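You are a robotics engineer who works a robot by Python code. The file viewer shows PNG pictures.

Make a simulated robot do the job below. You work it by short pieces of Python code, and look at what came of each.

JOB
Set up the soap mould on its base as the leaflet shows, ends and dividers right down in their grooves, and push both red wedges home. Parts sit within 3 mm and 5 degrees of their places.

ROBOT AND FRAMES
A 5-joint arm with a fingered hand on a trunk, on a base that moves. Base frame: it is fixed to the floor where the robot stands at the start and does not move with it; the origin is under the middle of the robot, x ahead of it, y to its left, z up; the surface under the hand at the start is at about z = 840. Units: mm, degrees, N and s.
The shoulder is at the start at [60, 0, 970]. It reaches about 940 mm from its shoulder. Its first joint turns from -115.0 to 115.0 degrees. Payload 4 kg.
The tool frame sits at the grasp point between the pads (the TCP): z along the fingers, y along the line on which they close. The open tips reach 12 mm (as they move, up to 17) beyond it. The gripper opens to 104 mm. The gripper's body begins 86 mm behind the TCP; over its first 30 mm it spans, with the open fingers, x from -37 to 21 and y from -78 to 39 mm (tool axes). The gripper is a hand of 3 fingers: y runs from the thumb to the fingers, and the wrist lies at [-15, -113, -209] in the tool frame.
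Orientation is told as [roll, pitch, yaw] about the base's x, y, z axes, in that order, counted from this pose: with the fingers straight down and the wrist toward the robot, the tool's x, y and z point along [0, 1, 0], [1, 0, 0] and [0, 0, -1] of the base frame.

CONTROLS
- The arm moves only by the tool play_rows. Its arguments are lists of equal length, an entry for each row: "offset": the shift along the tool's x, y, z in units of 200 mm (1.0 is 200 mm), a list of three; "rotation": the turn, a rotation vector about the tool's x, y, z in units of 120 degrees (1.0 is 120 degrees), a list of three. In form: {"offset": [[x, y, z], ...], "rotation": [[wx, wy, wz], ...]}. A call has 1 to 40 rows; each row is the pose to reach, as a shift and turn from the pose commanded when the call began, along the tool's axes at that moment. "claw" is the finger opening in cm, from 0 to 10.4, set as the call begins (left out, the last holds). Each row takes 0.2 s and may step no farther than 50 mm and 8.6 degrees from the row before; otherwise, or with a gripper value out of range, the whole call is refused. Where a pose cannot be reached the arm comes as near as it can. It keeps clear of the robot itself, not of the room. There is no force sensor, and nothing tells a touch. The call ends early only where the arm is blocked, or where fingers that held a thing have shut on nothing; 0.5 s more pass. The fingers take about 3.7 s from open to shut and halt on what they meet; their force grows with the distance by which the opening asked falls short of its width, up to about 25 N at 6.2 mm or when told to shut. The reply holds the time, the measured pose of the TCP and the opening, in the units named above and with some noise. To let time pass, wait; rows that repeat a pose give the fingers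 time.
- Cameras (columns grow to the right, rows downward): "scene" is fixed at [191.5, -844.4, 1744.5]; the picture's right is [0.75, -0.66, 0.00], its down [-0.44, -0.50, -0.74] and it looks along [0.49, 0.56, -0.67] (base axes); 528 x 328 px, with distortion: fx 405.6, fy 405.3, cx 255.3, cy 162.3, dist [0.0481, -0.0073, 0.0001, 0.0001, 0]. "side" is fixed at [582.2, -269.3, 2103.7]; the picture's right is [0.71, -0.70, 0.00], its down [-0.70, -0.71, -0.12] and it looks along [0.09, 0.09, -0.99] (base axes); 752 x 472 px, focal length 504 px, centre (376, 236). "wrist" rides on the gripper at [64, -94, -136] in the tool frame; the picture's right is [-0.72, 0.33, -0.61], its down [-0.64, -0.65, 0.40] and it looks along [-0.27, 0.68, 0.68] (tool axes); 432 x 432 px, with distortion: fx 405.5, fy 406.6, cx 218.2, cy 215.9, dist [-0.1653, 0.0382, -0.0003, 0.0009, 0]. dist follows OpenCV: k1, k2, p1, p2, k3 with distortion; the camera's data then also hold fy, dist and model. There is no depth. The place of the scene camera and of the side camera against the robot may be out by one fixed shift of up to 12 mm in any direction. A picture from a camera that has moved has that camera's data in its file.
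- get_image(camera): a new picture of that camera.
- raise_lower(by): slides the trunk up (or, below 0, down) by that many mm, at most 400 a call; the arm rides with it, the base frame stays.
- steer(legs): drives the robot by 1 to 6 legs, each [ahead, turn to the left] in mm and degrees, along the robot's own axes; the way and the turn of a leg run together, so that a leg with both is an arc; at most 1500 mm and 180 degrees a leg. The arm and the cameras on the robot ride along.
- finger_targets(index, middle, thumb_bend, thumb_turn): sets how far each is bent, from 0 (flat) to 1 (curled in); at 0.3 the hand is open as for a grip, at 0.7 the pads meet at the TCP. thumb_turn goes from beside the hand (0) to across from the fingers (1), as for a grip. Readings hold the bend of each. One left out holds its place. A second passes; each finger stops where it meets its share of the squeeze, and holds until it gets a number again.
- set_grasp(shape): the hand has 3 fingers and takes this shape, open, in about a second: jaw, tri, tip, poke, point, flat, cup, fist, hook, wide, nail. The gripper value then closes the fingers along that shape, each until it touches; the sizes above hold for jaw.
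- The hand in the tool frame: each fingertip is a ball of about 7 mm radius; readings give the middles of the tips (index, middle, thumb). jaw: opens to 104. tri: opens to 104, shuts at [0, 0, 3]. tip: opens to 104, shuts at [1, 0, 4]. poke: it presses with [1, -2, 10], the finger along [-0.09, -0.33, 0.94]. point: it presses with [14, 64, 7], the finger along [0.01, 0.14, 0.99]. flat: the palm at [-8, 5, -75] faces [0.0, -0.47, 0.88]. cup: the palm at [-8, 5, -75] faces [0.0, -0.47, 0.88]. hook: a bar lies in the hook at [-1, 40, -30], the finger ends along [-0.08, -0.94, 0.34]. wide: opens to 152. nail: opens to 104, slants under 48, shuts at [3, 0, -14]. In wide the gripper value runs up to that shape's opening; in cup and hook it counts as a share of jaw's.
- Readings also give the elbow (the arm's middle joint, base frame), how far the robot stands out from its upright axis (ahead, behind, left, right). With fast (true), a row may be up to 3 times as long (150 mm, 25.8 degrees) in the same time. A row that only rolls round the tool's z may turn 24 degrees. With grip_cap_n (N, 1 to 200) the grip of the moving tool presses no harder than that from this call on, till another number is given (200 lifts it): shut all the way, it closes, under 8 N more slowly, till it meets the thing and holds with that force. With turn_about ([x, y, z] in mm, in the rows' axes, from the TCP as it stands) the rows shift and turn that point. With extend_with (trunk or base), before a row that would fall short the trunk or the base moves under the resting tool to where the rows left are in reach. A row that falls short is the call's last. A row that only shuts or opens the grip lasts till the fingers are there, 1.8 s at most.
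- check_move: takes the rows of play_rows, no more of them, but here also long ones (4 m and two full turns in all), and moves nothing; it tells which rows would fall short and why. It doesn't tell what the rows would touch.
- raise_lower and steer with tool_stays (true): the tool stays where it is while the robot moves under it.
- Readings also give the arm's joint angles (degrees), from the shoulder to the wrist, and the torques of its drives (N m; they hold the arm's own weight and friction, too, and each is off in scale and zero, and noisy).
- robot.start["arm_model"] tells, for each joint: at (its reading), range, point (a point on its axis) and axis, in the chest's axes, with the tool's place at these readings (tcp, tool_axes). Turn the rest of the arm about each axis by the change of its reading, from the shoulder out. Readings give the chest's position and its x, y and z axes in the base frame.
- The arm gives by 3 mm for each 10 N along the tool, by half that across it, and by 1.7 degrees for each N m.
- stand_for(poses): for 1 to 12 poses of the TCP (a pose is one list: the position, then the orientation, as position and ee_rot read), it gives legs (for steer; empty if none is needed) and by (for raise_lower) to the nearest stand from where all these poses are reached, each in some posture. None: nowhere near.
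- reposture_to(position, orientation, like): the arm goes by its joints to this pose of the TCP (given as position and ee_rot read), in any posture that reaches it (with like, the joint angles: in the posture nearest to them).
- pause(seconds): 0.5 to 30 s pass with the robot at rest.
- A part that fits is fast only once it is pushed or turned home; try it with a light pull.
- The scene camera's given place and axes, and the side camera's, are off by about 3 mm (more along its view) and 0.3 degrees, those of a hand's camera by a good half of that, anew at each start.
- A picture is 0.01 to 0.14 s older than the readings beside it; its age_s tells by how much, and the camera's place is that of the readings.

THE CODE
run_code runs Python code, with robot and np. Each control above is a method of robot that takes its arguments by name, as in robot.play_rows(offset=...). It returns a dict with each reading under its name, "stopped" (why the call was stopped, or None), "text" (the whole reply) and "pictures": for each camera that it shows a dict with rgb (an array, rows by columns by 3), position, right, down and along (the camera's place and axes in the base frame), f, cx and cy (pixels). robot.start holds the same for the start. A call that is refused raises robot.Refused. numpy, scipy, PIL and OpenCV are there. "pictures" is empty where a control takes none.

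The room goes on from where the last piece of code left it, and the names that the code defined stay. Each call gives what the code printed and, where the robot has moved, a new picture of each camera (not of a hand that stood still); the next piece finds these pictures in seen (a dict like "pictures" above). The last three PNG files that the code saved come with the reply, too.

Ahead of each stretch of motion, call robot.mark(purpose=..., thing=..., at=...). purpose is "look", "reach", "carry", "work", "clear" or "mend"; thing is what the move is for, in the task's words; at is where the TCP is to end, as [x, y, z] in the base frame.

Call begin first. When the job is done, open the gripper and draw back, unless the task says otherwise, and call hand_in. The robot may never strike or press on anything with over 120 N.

Request:
begin()

```text
The code runs in /workdir/runs/start0.
time: 0.0
position: [565.7, 364.7, 1201.7]
ee_rot: [-0.1, 0.0, 34.3]
grip_width: 103.6
shape: jaw
bend: [0.3, 0.3, 0.3, 0.97]
fingertips: [[5.5, 58.5, 2.3], [-11.4, 59.4, 4.5], [0.1, -59.0, 1.5]]
joint angles: [-34.4, 27.6, 0.0, 41.9, 0.0, 73.4, 0.0]
joint torques: [0.83, -16.15, 0.19, -5.76, 0.25, -0.51, 0.08]
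elbow: [218.2, 107.6, 1253.8]
trunk travel left (down, up): [-483.0, 507.0]
robot x, y, heading: [0.6, -2.2, -0.1]
stands out: [640.0, 286.0, 413.0, 326.0]
chest position: [0.5, 1.1, 969.5]
chest axes: [[1.0, 0.0, 0.0], [0.0, 1.0, -0.0002], [0.0, 0.0002, 1.0]]
at 0 s; pictures: scene, wrist, side
```

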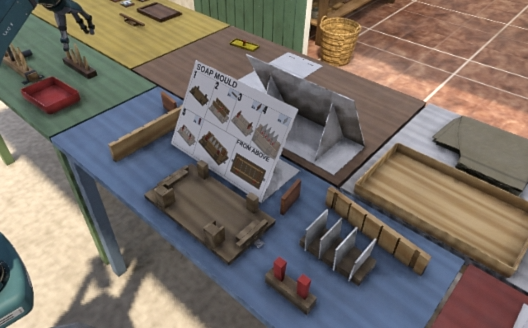

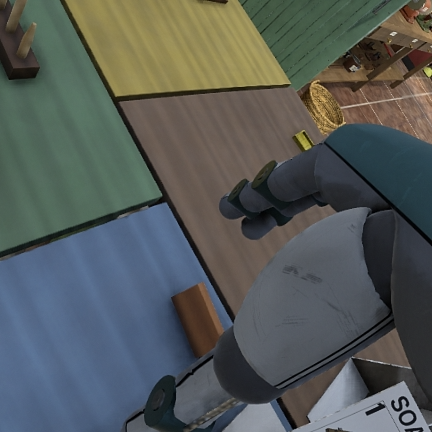

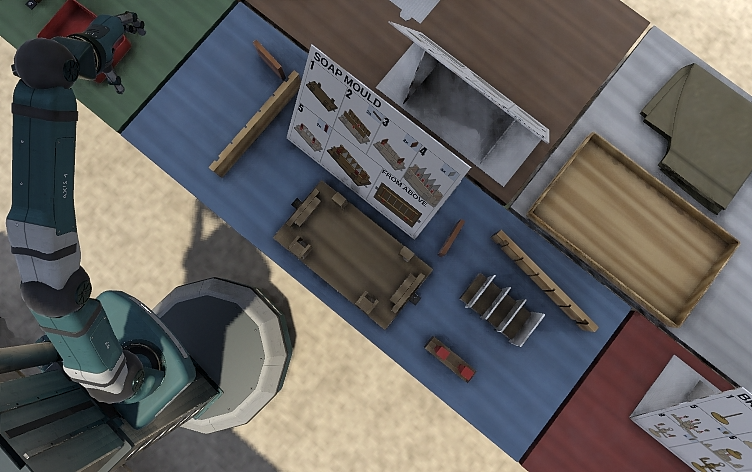

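```python
import numpy as np, cv2, json
from PIL import Image
print(robot.start.keys())
for k,v in robot.start.items():
    if k not in('pictures','text'): print(k,v)
P=robot.start['pictures']
for c in P:
    print(c,{k:(v if k!='rgb' else v.shape) for k,v in P[c].items()})
def crop(img,x0,y0,x1,y1,s,name):
    im=Image.fromarray(np.asarray(img).astype(np.uint8)).crop((x0,y0,x1,y1)).resize((int((x1-x0)*s),int((y1-y0)*s)),Image.LANCZOS)
    im.save(name)
crop(P['side']['rgb'],280,35,480,245,5,'a.png')
crop(P['scene']['rgb'],160,50,310,210,6,'b.png')
```

```text
dict_keys(['stopped', 'text', 'time', 'position', 'ee_rot', 'grip_width', 'shape', 'bend', 'fingertips', 'joint angles', 'joint torques', 'elbow', 'trunk travel left (down, up)', 'robot x, y, heading', 'stands out', 'chest position', 'chest axes', 'pictures', 'arm_model'])
stopped None
time 0.0
position [565.7, 364.7, 1201.7]
ee_rot [-0.1, 0.0, 34.3]
grip_width 103.6
shape jaw
bend [0.3, 0.3, 0.3, 0.97]
fingertips [[5.5, 58.5, 2.3], [-11.4, 59.4, 4.5], [0.1, -59.0, 1.5]]
joint angles [-34.4, 27.6, 0.0, 41.9, 0.0, 73.4, 0.0]
joint torques [0.83, -16.15, 0.19, -5.76, 0.25, -0.51, 0.08]
elbow [218.2, 107.6, 1253.8]
trunk travel left (down, up) [-483.0, 507.0]
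robot x, y, heading [0.6, -2.2, -0.1]
stands out [640.0, 286.0, 413.0, 326.0]
chest position [0.5, 1.1, 969.5]
chest axes [[1.0, 0.0, 0.0], [0.0, 1.0, -0.0002], [0.0, 0.0002, 1.0]]
arm_model {'at': [-34.39, 27.63, 0.0, 41.94, 0.0, 73.42, 0.01], 'range': [[-112.0, 112.0], [-18.0, 155.0], [0.0, 0.0], [2.0, 147.0], [0.0, 0.0], [-115.0, 115.0], [-172.0, 172.0]], 'point': [[60.0, -0.1, -99.9], [60.0, -0.2, 0.1], [98.9, 26.5, 90.3], [217.2, 107.4, 283.4], [294.2, 160.1, 358.1], [480.7, 287.7, 442.3], [515.4, 311.5, 386.4]], 'axis': [[0.0, 0.0002, -1.0], [-0.5648, 0.8253, 0.0001], [0.0, 0.0, 0.0], [-0.5648, 0.8253, 0.0001], [0.0, 0.0, 0.0], [-0.5648, 0.8253, 0.0001], [0.4968, 0.3401, -0.7985]], 'slides': [False, False, False, False, False, False, False], 'tcp': [565.8, 364.3, 233.1], 'tool_axes': [[-0.5647, 0.8253, 0.0002], [0.8253, 0.5647, 0.0003], [0.0001, 0.0003, -1.0]]}
scene {'position': array([ 191.5, -844.4, 1744.5]), 'right': array([ 0.7496, -0.6619,  0.    ]), 'down': array([-0.4441, -0.503 , -0.7415]), 'along': array([ 0.4907,  0.5558, -0.671 ]), 'f': 405.6, 'cx': 255.3, 'cy': 162.3, 'fy': 405.3, 'dist': array([ 0.0481, -0.0073,  0.0001,  0.0001,  0.    ]), 'model': 'radial', 'age_s': 0.11, 'rgb': (328, 528, 3)}
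wrist {'position': array([ 452.3,  365.1, 1339.1]), 'right': array([ 0.6753, -0.4101,  0.6131]), 'down': array([-0.1778, -0.8971, -0.4044]), 'along': array([ 0.7158,  0.164 , -0.6787]), 'f': 405.5, 'cx': 218.2, 'cy': 215.9, 'fy': 406.6, 'dist': array([-0.1653,  0.0382, -0.0003,  0.0009,  0.    ]), 'model': 'radial', 'age_s': 0.102, 'rgb': (432, 432, 3)}
side {'position': array([ 582.2, -269.3, 2103.7]), 'right': array([ 0.7127, -0.7014,  0.    ]), 'down': array([-0.6962, -0.7075, -0.1215]), 'along': array([ 0.0852,  0.0866, -0.9926]), 'f': 504.1, 'cx': 376.0, 'cy': 236.0, 'age_s': 0.103, 'rgb': (472, 752, 3)}
at 0 s; pictures: a.png, b.png
```

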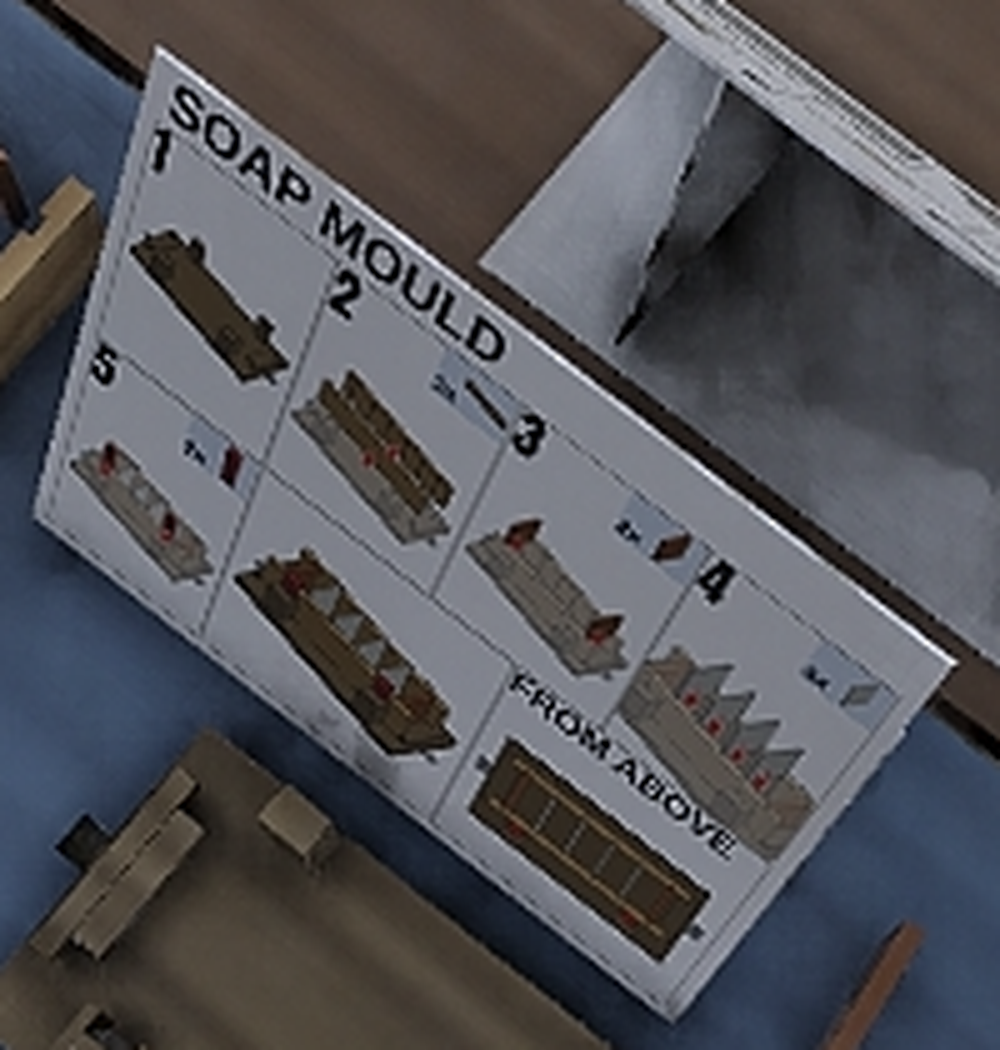

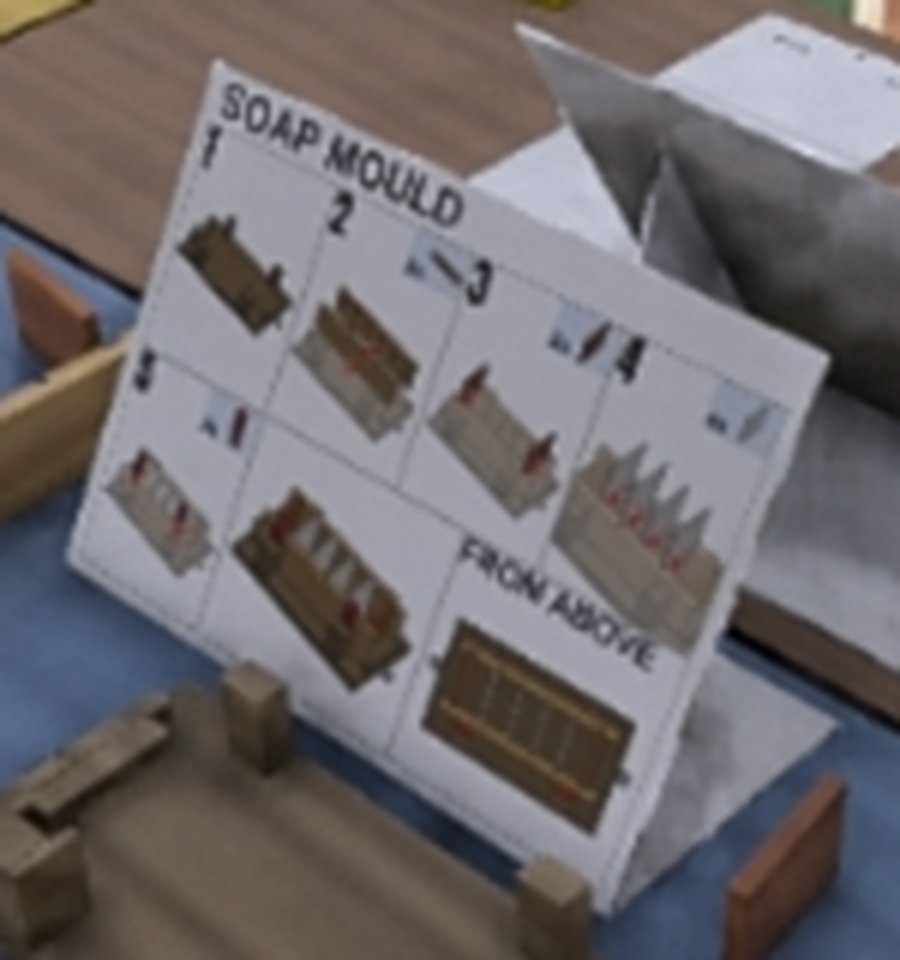

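```python
def avg(cam,n=8):
    ims=[];
    for i in range(n):
        r=robot.get_image(camera=cam); p=r['pictures'][cam]; ims.append(np.asarray(p['rgb']).astype(float))
    q=dict(p); q['rgb']=np.mean(ims,0); q['sd']=np.std(ims,0).mean()
    return q
S0=avg('side',12); C0=avg('scene',12); W0=avg('wrist',6)
print(S0['sd'],C0['sd'])
r=robot.get_image(camera='side'); print(r['text'])
crop(S0['rgb'],260,165,445,340,6,'a.png')
crop(C0['rgb'],135,150,290,275,7,'b.png')
crop(S0['rgb'],410,205,610,395,5.5,'c.png')
```

```text
0.7153400900876715 0.7420128094136745
taken
at 0 s; pictures: a.png, b.png, c.png
```

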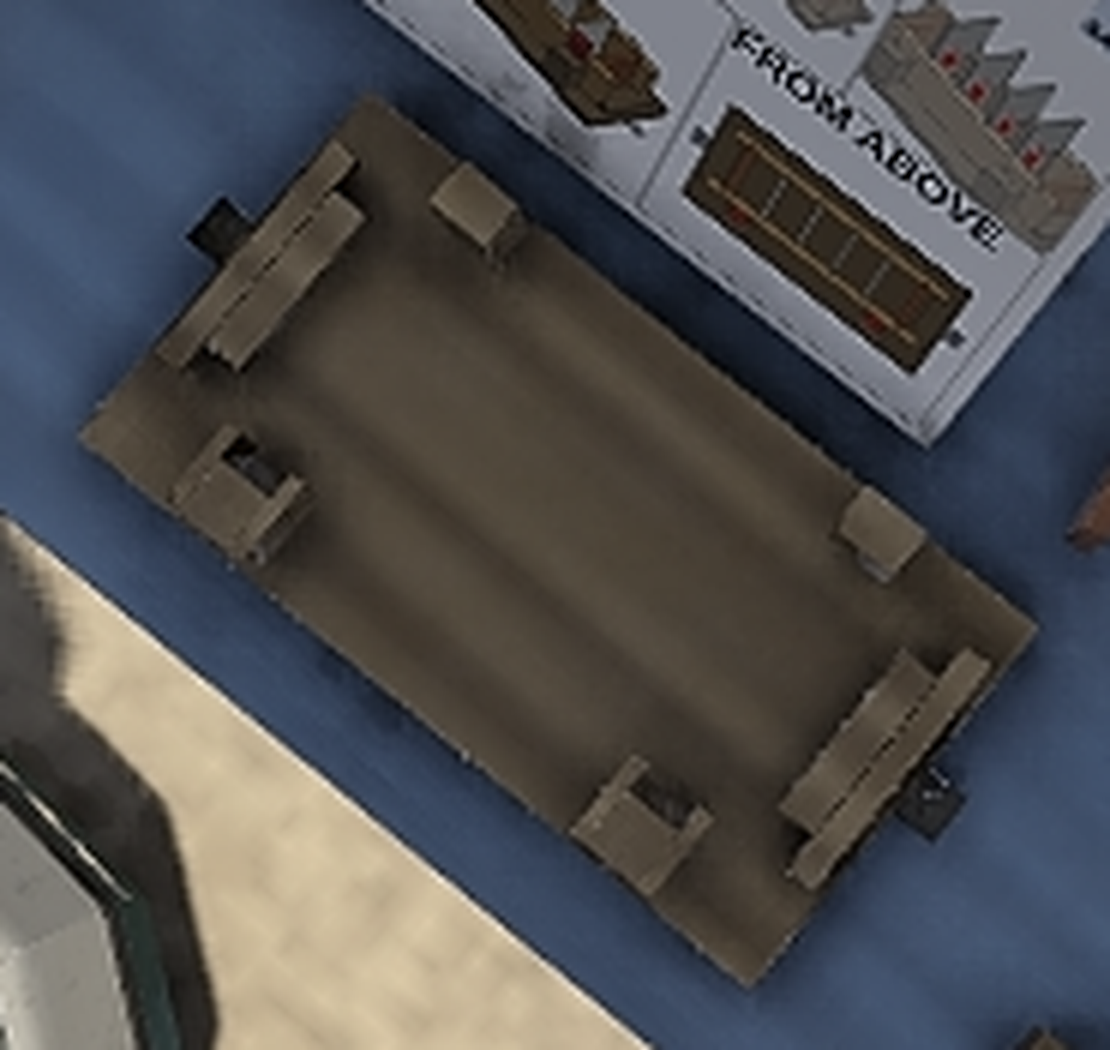

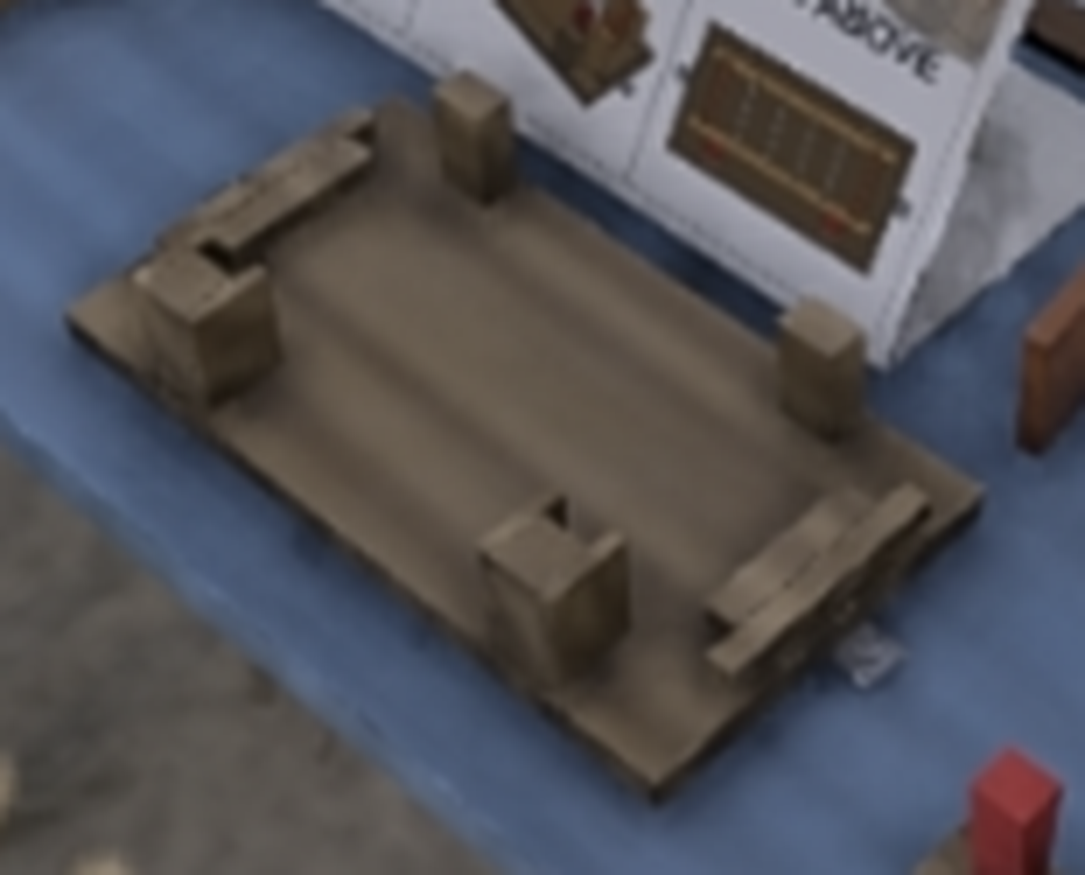

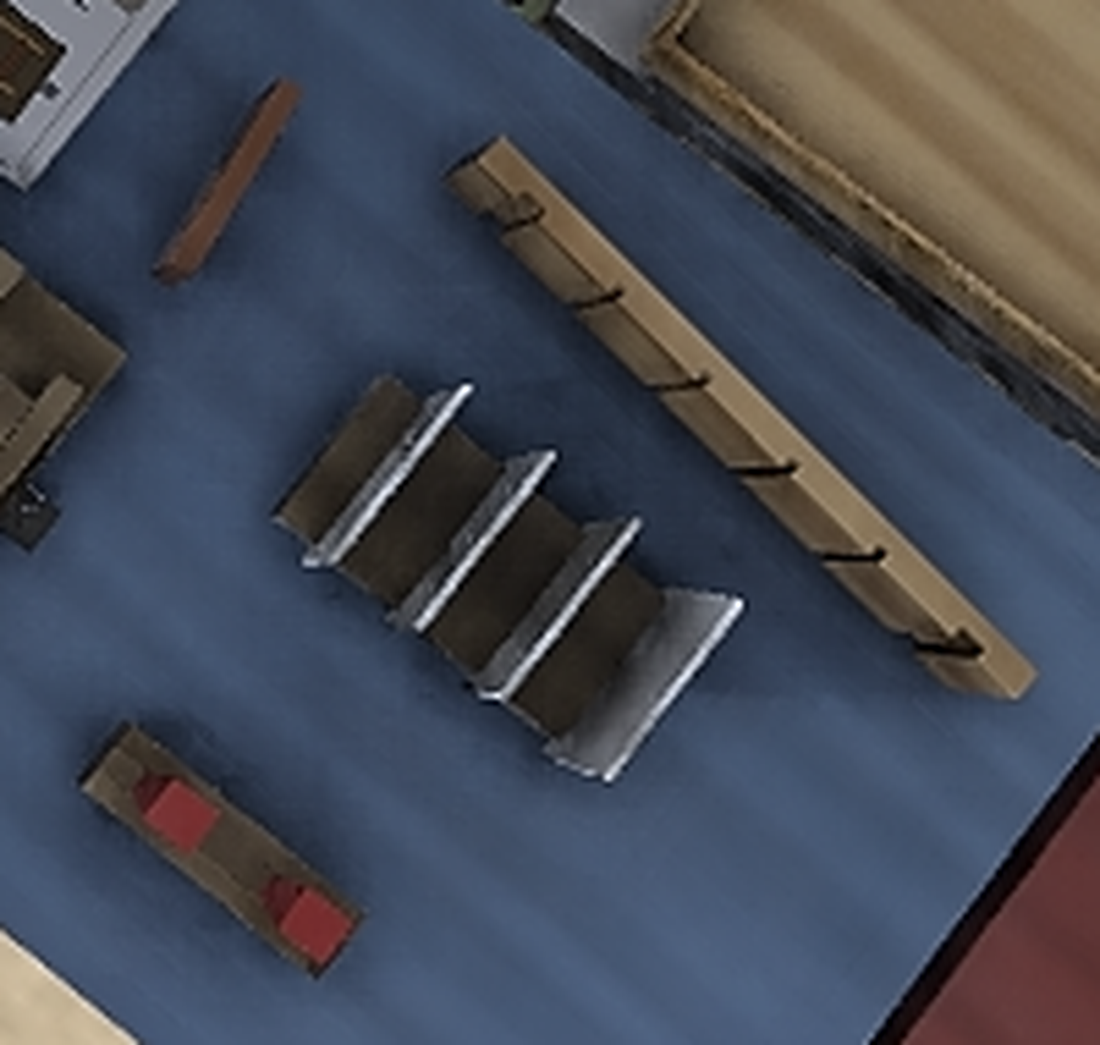

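```python
crop(S0['rgb'],195,25,320,190,6,'a.png')
crop(C0['rgb'],250,165,445,325,6,'b.png')
crop(C0['rgb'],95,80,205,175,9,'c.png')
```

```text
at 0 s; pictures: a.png, b.png, c.png
```

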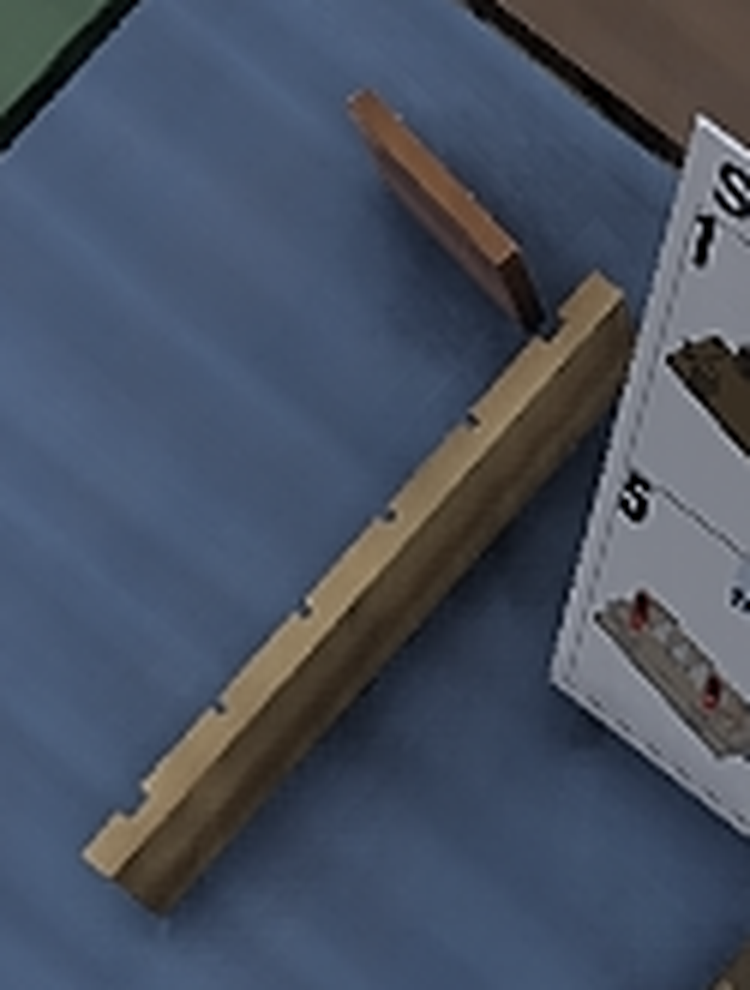

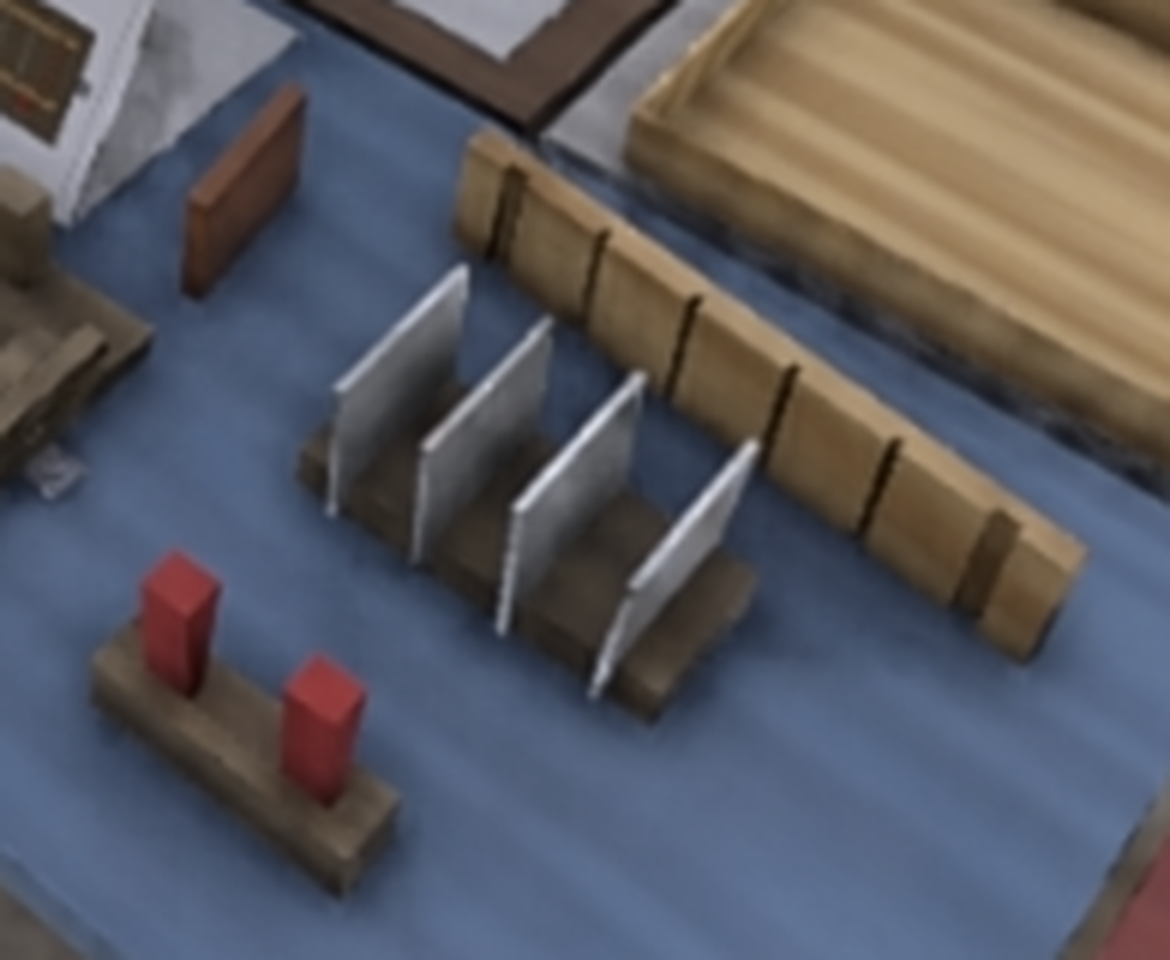

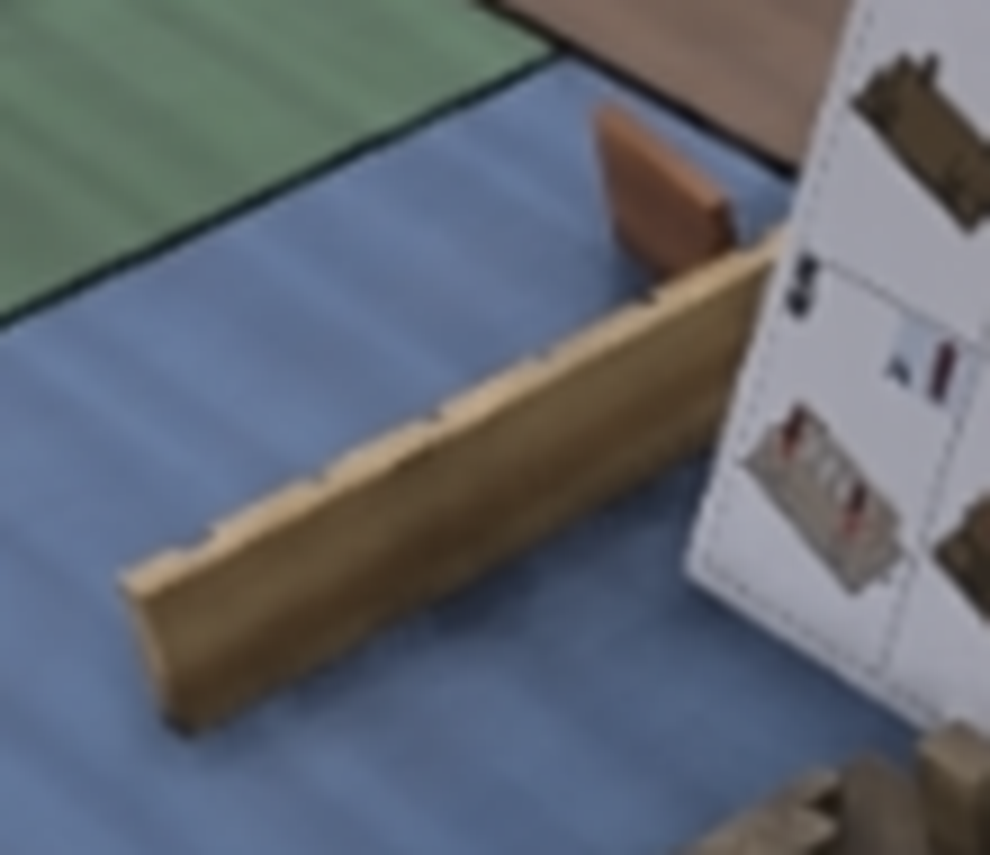

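```python
from scipy.spatial.transform import Rotation as Rot
from scipy.optimize import least_squares
np.set_printoptions(precision=2,suppress=True,linewidth=160)
def camR(c):
    R=np.array([c['right'],c['down'],c['along']],float)
    U,_,Vt=np.linalg.svd(R); return U@Vt
def Kd(c):
    K=np.array([[c['f'],0,c['cx']],[0,c.get('fy',c['f']),c['cy']],[0,0,1.]]); d=np.array(c.get('dist',np.zeros(5)),float); return K,d
def proj(c,X):
    X=np.atleast_2d(np.array(X,float)); Y=(X-np.array(c['position']))@camR(c).T
    K,d=Kd(c); x=Y[:,0]/Y[:,2]; y=Y[:,1]/Y[:,2]; r2=x*x+y*y
    k=1+d[0]*r2+d[1]*r2*r2+d[4]*r2**3
    xd=x*k+2*d[2]*x*y+d[3]*(r2+2*x*x); yd=y*k+d[2]*(r2+2*y*y)+2*d[3]*x*y
    return np.c_[K[0,0]*xd+K[0,2],K[1,1]*yd+K[1,2]]
def ray(c,uv):
    K,d=Kd(c); p=cv2.undistortPointsIter(np.array([[uv]],float),K,d,None,None,(cv2.TERM_CRITERIA_COUNT,50,0))[0,0]
    v=camR(c).T@np.array([p[0],p[1],1.]); return np.array(c['position'],float),v/np.linalg.norm(v)
def onz(c,uv,z):
    o,v=ray(c,uv); return o+v*(z-o[2])/v[2]
def tri(obs):
    A=np.zeros((3,3));b=np.zeros(3)
    for c,uv in obs:
        o,v=ray(c,uv); M=np.eye(3)-np.outer(v,v); A+=M;b+=M@o
    X=np.linalg.solve(A,b); return X,[ (proj(c,X)[0]-uv).round(1) for c,uv in obs]
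def cp(x0,y0,s): return lambda u,v:(x0+u/s,y0+v/s)
sa=cp(260,165,6); ca=cp(135,150,7); sc=cp(410,205,5.5); cb=cp(250,165,6); sl=cp(195,25,6); cl=cp(95,80,9)
pts={'base nearL':(sa(78,435),ca(65,315)),'base nearR':(sa(750,988),ca(655,785)),'base farR':(sa(1038,626),ca(985,490)),'base farL':(sa(368,90),ca(390,97)),
'postR top near-right':(sa(886,571),ca(828,355)),'postL top':(sa(484,246),ca(478,120)),'sockR top nearR':(sa(648,895),ca(550,600)),'sockL':(sa(245,562),ca(192,320)),
'stopR near':(sa(812,890),ca(730,675)),'stopR far':(sa(992,665),ca(930,500)),
'B end R in':(sc(1015,700),cb(1062,575)),'B end R out':(sc(1040,677),cb(1088,548)),'B end L out':(sc(502,135),cb(490,128)),
'E2 near':(sc(180,275),cb(205,208)),'E2 far':(sc(300,90),cb(305,93)),
'D1 near':(sc(322,562),cb(337,390)),'D1 far':(sc(470,385),cb(465,266)),'D4 near':(sc(607,778),cb(633,590)),'D4 far':(sc(742,600),cb(755,441)),
'W1':(sc(181,815),cb(180,582)),'W2':(sc(315,925),cb(324,688)),
'A near':(sl(108,878),cl(143,600)),'A near2':(sl(82,855),cl(120,580)),'E1 L':(sl(358,97),cl(603,108)),'E1 R':(sl(508,257),cl(720,205))}
for k,(a,b) in pts.items(): print(k,*tri([(S0,np.array(a)),(C0,np.array(b))]))
def ortho(c,x0,x1,y0,y1,z,s,name=None,grid=None):
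    xs=np.arange(x1,x0,-1/s); ys=np.arange(y1,y0,-1/s)
    X,Y=np.meshgrid(xs,ys,indexing='ij'); uv=proj(c,np.c_[X.ravel(),Y.ravel(),np.full(X.size,z)])-0.5
    im=cv2.remap(np.asarray(c['rgb']).astype(np.float32),uv[:,0].reshape(X.shape).astype(np.float32),uv[:,1].reshape(X.shape).astype(np.float32),cv2.INTER_CUBIC).clip(0,255).astype(np.uint8)
    if grid:
        for x in np.arange(np.ceil(x0/grid)*grid,x1,grid):
            r=int(round((x1-x)*s)); cv2.line(im,(0,r),(im.shape[1],r),(255,255,0),1); cv2.putText(im,'%d'%x,(2,r-2),0,0.4,(255,255,255),1)
        for y in np.arange(np.ceil(y0/grid)*grid,y1,grid):
            r=int(round((y1-y)*s)); cv2.line(im,(r,0),(r,im.shape[0]),(255,255,0),1); cv2.putText(im,'%d'%y,(r+2,12),0,0.4,(255,255,255),1)
    if name: Image.fromarray(im).save(name)
    return im
ortho(S0,-200,1200,-1100,700,840,0.65,'a.png',100)
ortho(S0,-800,1000,-1200,1200,200,0.5,'b.png',200)
crop(W0['rgb'],0,0,432,432,2.5,'c.png')
```

```text
base nearL [502.83  21.31 835.92] [array([ 0.2, -0. ]), array([-0.2,  0. ])]
base nearR [ 543.25 -340.72  841.55] [array([ 0.1, -0. ]), array([-0.1,  0. ])]
base farR [ 733.4  -319.15  840.24] [array([-0.,  0.]), array([ 0., -0.])]
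base farL [691.47  43.93 835.54] [array([-0.5,  0.1]), array([ 0.4, -0. ])]
postR top near-right [ 699.55 -259.32  897.12] [array([ 0.3, -0. ]), array([-0.3,  0. ])]
postL top [676.89 -51.74 895.86] [array([ 0.3, -0.1]), array([-0.3,  0. ])]
sockR top nearR [ 541.92 -283.79  897.88] [array([ 0.2, -0. ]), array([-0.2,  0. ])]
sockL [518.55 -76.79 899.99] [array([-0.2,  0.1]), array([ 0.2, -0. ])]
stopR near [ 589.33 -329.59  855.95] [array([ 0., -0.]), array([-0.,  0.])]
stopR far [ 706.25 -316.14  853.05] [array([-0.3,  0. ]), array([ 0.3, -0. ])]
B end R in [ 891.88 -687.61  894.28] [array([-0.9, -0. ]), array([ 0.8, -0.1])]
B end R out [ 906.23 -687.74  899.31] [array([-0.3, -0. ]), array([ 0.3, -0. ])]
B end L out [ 913.77 -365.36  891.73] [array([-0.1,  0. ]), array([ 0.1, -0. ])]
E2 near [ 769.9  -310.42  892.29] [array([ 0.8, -0.1]), array([-0.6,  0.1])]
E2 far [ 864.41 -288.59  891.2 ] [array([-0.3,  0. ]), array([ 0.2, -0. ])]
D1 near [ 722.16 -437.64  916.04] [array([ 0.8, -0.1]), array([-0.7,  0.1])]
D1 far [ 819.29 -428.28  915.17] [array([-0.2,  0. ]), array([ 0.2, -0. ])]
D4 near [ 741.52 -583.45  912.97] [array([-0.3,  0. ]), array([ 0.3, -0. ])]
D4 far [ 835.82 -572.06  915.88] [array([-0.2, -0. ]), array([ 0.1, -0. ])]
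W1 [ 602.9  -466.86  923.64] [array([-0.,  0.]), array([ 0., -0.])]
W2 [ 610.67 -537.02  924.72] [array([-0.,  0.]), array([ 0., -0.])]
A near [513.33 232.34 890.11] [array([ 0.3, -0.1]), array([-0.2, -0. ])]
A near2 [512.11 246.61 891.3 ] [array([ 0.2, -0. ]), array([-0.2, -0. ])]
E1 L [817.41 411.82 885.97] [array([-0.1,  0. ]), array([0., 0.])]
E1 R [813.59 314.51 886.91] [array([-0.1,  0. ]), array([ 0.1, -0. ])]
at 0 s; pictures: a.png, b.png, c.png
```

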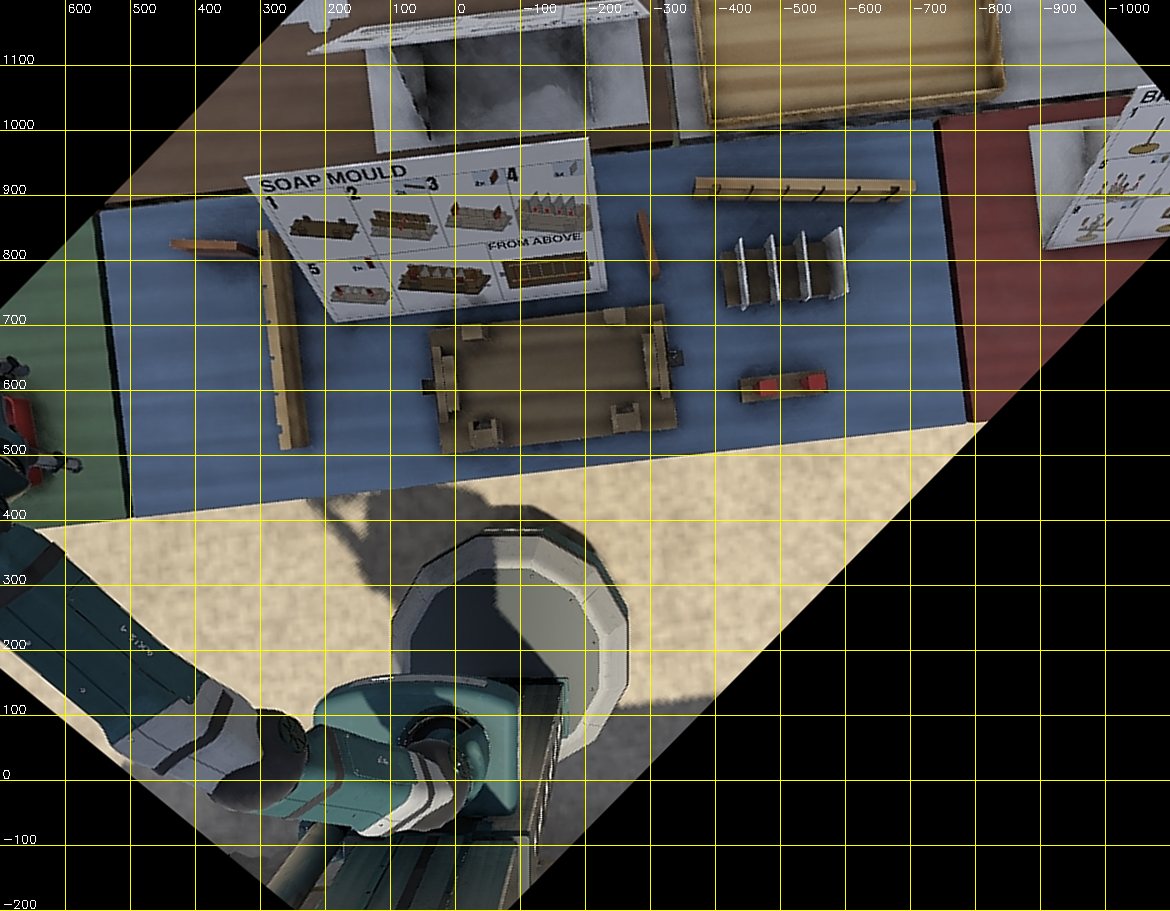

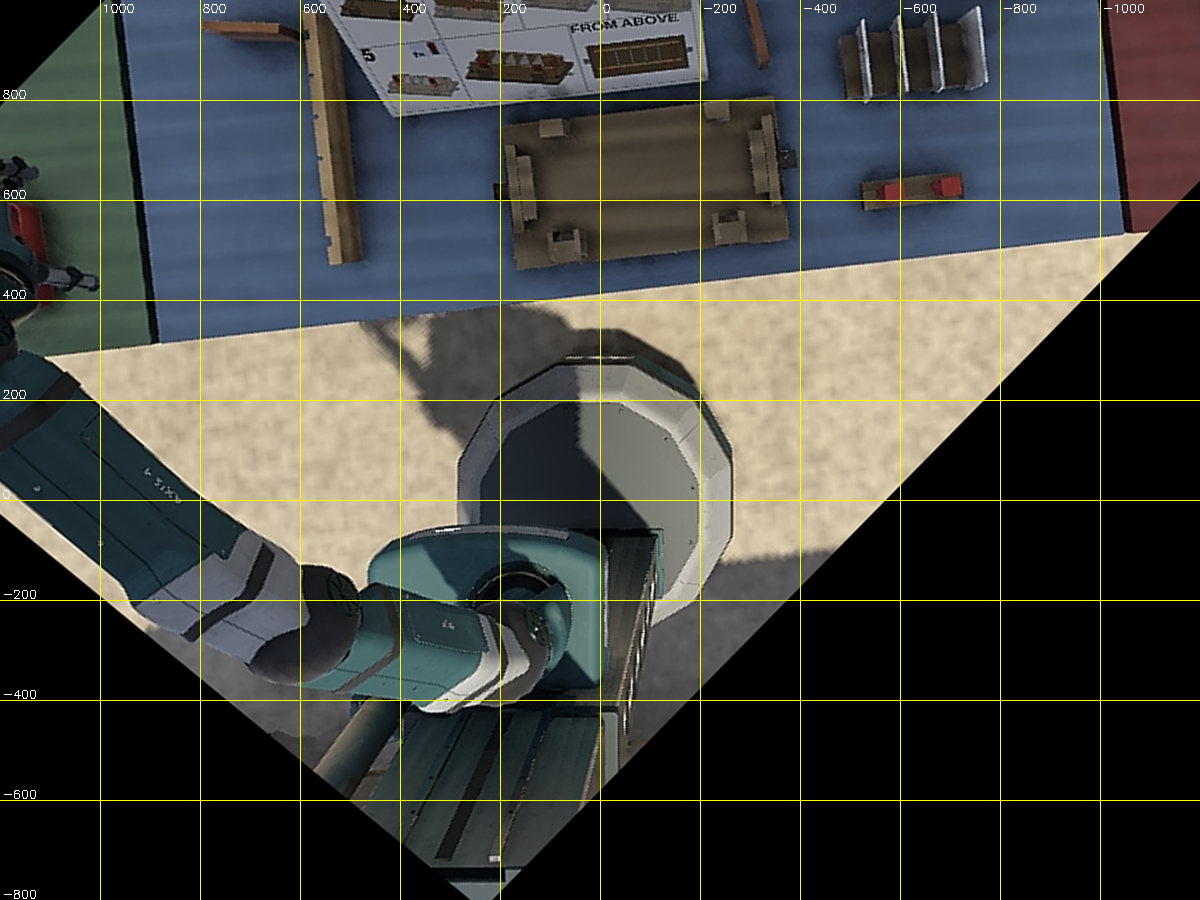

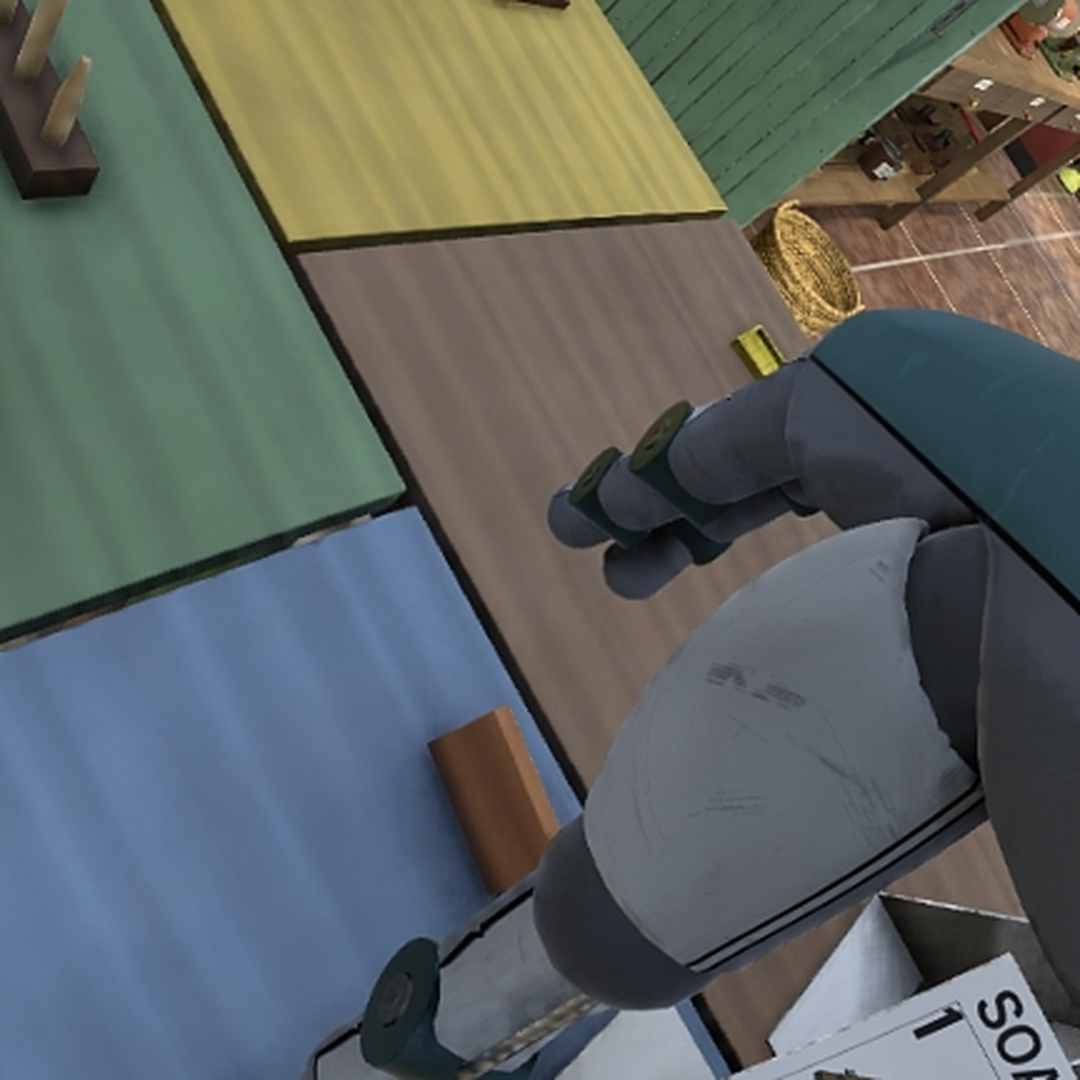

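```python
for i in range(3):
    r=robot.get_image(camera='wrist'); p=r['pictures']['wrist']; print(list(r.keys()),p['position'],np.round(p['right'],4).tolist(),np.round(p['along'],4).tolist())
r=robot.check_move(offset=[[0,0,0.2],[0,0,0.2],[0,0,0.2],[0,0,0.2],[0,0,0.2]],rotation=[[0,0,0],[0,0,1/120],[0,0,2/120],[0,0,4/120],[0,0,8/120]]); print(r)
r=robot.stand_for(poses=[[903,-526,880,0,0,1.3]]); print(r)
print('leg bottom',onz(C0,(120,275),0),onz(C0,(124,272),0),onz(C0,(105,259),0))
for a,b in [((311,44),(196.5,60)),((471,167),(298,109.5)),((414,239),(261,202)),((287,138),(171.3,143.5))]:
    print('leaflet',tri([(S0,np.array(a)),(C0,np.array(b))]))
print('table corner',tri([(S0,np.array((122,133))),(C0,np.array((52,138)))]))
crop(C0['rgb'],0,0,200,328,3.3,'a.png')
crop(S0['rgb'],0,0,320,472,2.4,'b.png')
crop(C0['rgb'],20,0,120,80,10,'c.png')
```

```text
['stopped', 'text', 'taken', 'pictures'] [ 452.3  365.1 1339.1] [0.6753, -0.4101, 0.6131] [0.7158, 0.164, -0.6787]
['stopped', 'text', 'taken', 'pictures'] [ 452.3  365.1 1339.1] [0.6753, -0.4101, 0.6131] [0.7158, 0.164, -0.6787]
['stopped', 'text', 'taken', 'pictures'] [ 452.3  365.1 1339.1] [0.6753, -0.4101, 0.6131] [0.7158, 0.164, -0.6787]
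{'stopped': None, 'text': "would fall short: row 5 (row 5: the arm can't take that pose from this posture; short by 3.0 mm and 6.0 degrees; no clear posture reaches the last pose from here; with extend_with the robot looks for a place from which the rows are in reach)\nfingertips at the last pose, as now bent (base frame): [[615.0, 396.0, 1160.0], [624.0, 381.0, 1159.0], [513.0, 338.0, 1161.0]]", 'would fall short': "row 5 (row 5: the arm can't take that pose from this posture; short by 3.0 mm and 6.0 degrees; no clear posture reaches the last pose from here; with extend_with the robot looks for a place from which the rows are in reach)", 'fingertips at the last pose, as now bent (base frame)': [[615.0, 396.0, 1160.0], [624.0, 381.0, 1159.0], [513.0, 338.0, 1161.0]], 'pictures': {}}
{'stopped': None, 'text': 'legs: [[0.0, -66.8], [571.2, 0.0], [0.0, 36.8]]\nby: 0.0', 'legs': [[0.0, -66.8], [571.2, 0.0], [0.0, 36.8]], 'by': 0.0, 'pictures': {}}
leg bottom [431.43 423.17   0.  ] [453.81 425.45   0.  ] [419.03 557.23   0.  ]
leaflet (array([ 860.13,  209.41, 1088.29]), [array([ 0.3, -0.1]), array([-0.2,  0. ])])
leaflet (array([ 908.64, -215.27, 1088.77]), [array([-0.6,  0.1]), array([ 0.4, -0.1])])
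leaflet (array([ 755.45, -231.52,  828.2 ]), [array([ 0.1, -0. ]), array([-0.1,  0. ])])
leaflet (array([707.02, 190.44, 823.99]), [array([-0.1,  0. ]), array([ 0.1, -0. ])])
table corner (array([407.03, 508.47, 816.08]), [array([ 0., -0.]), array([-0., -0.])])
at 0 s; pictures: scene, wrist, side, a.png, b.png, c.png
```

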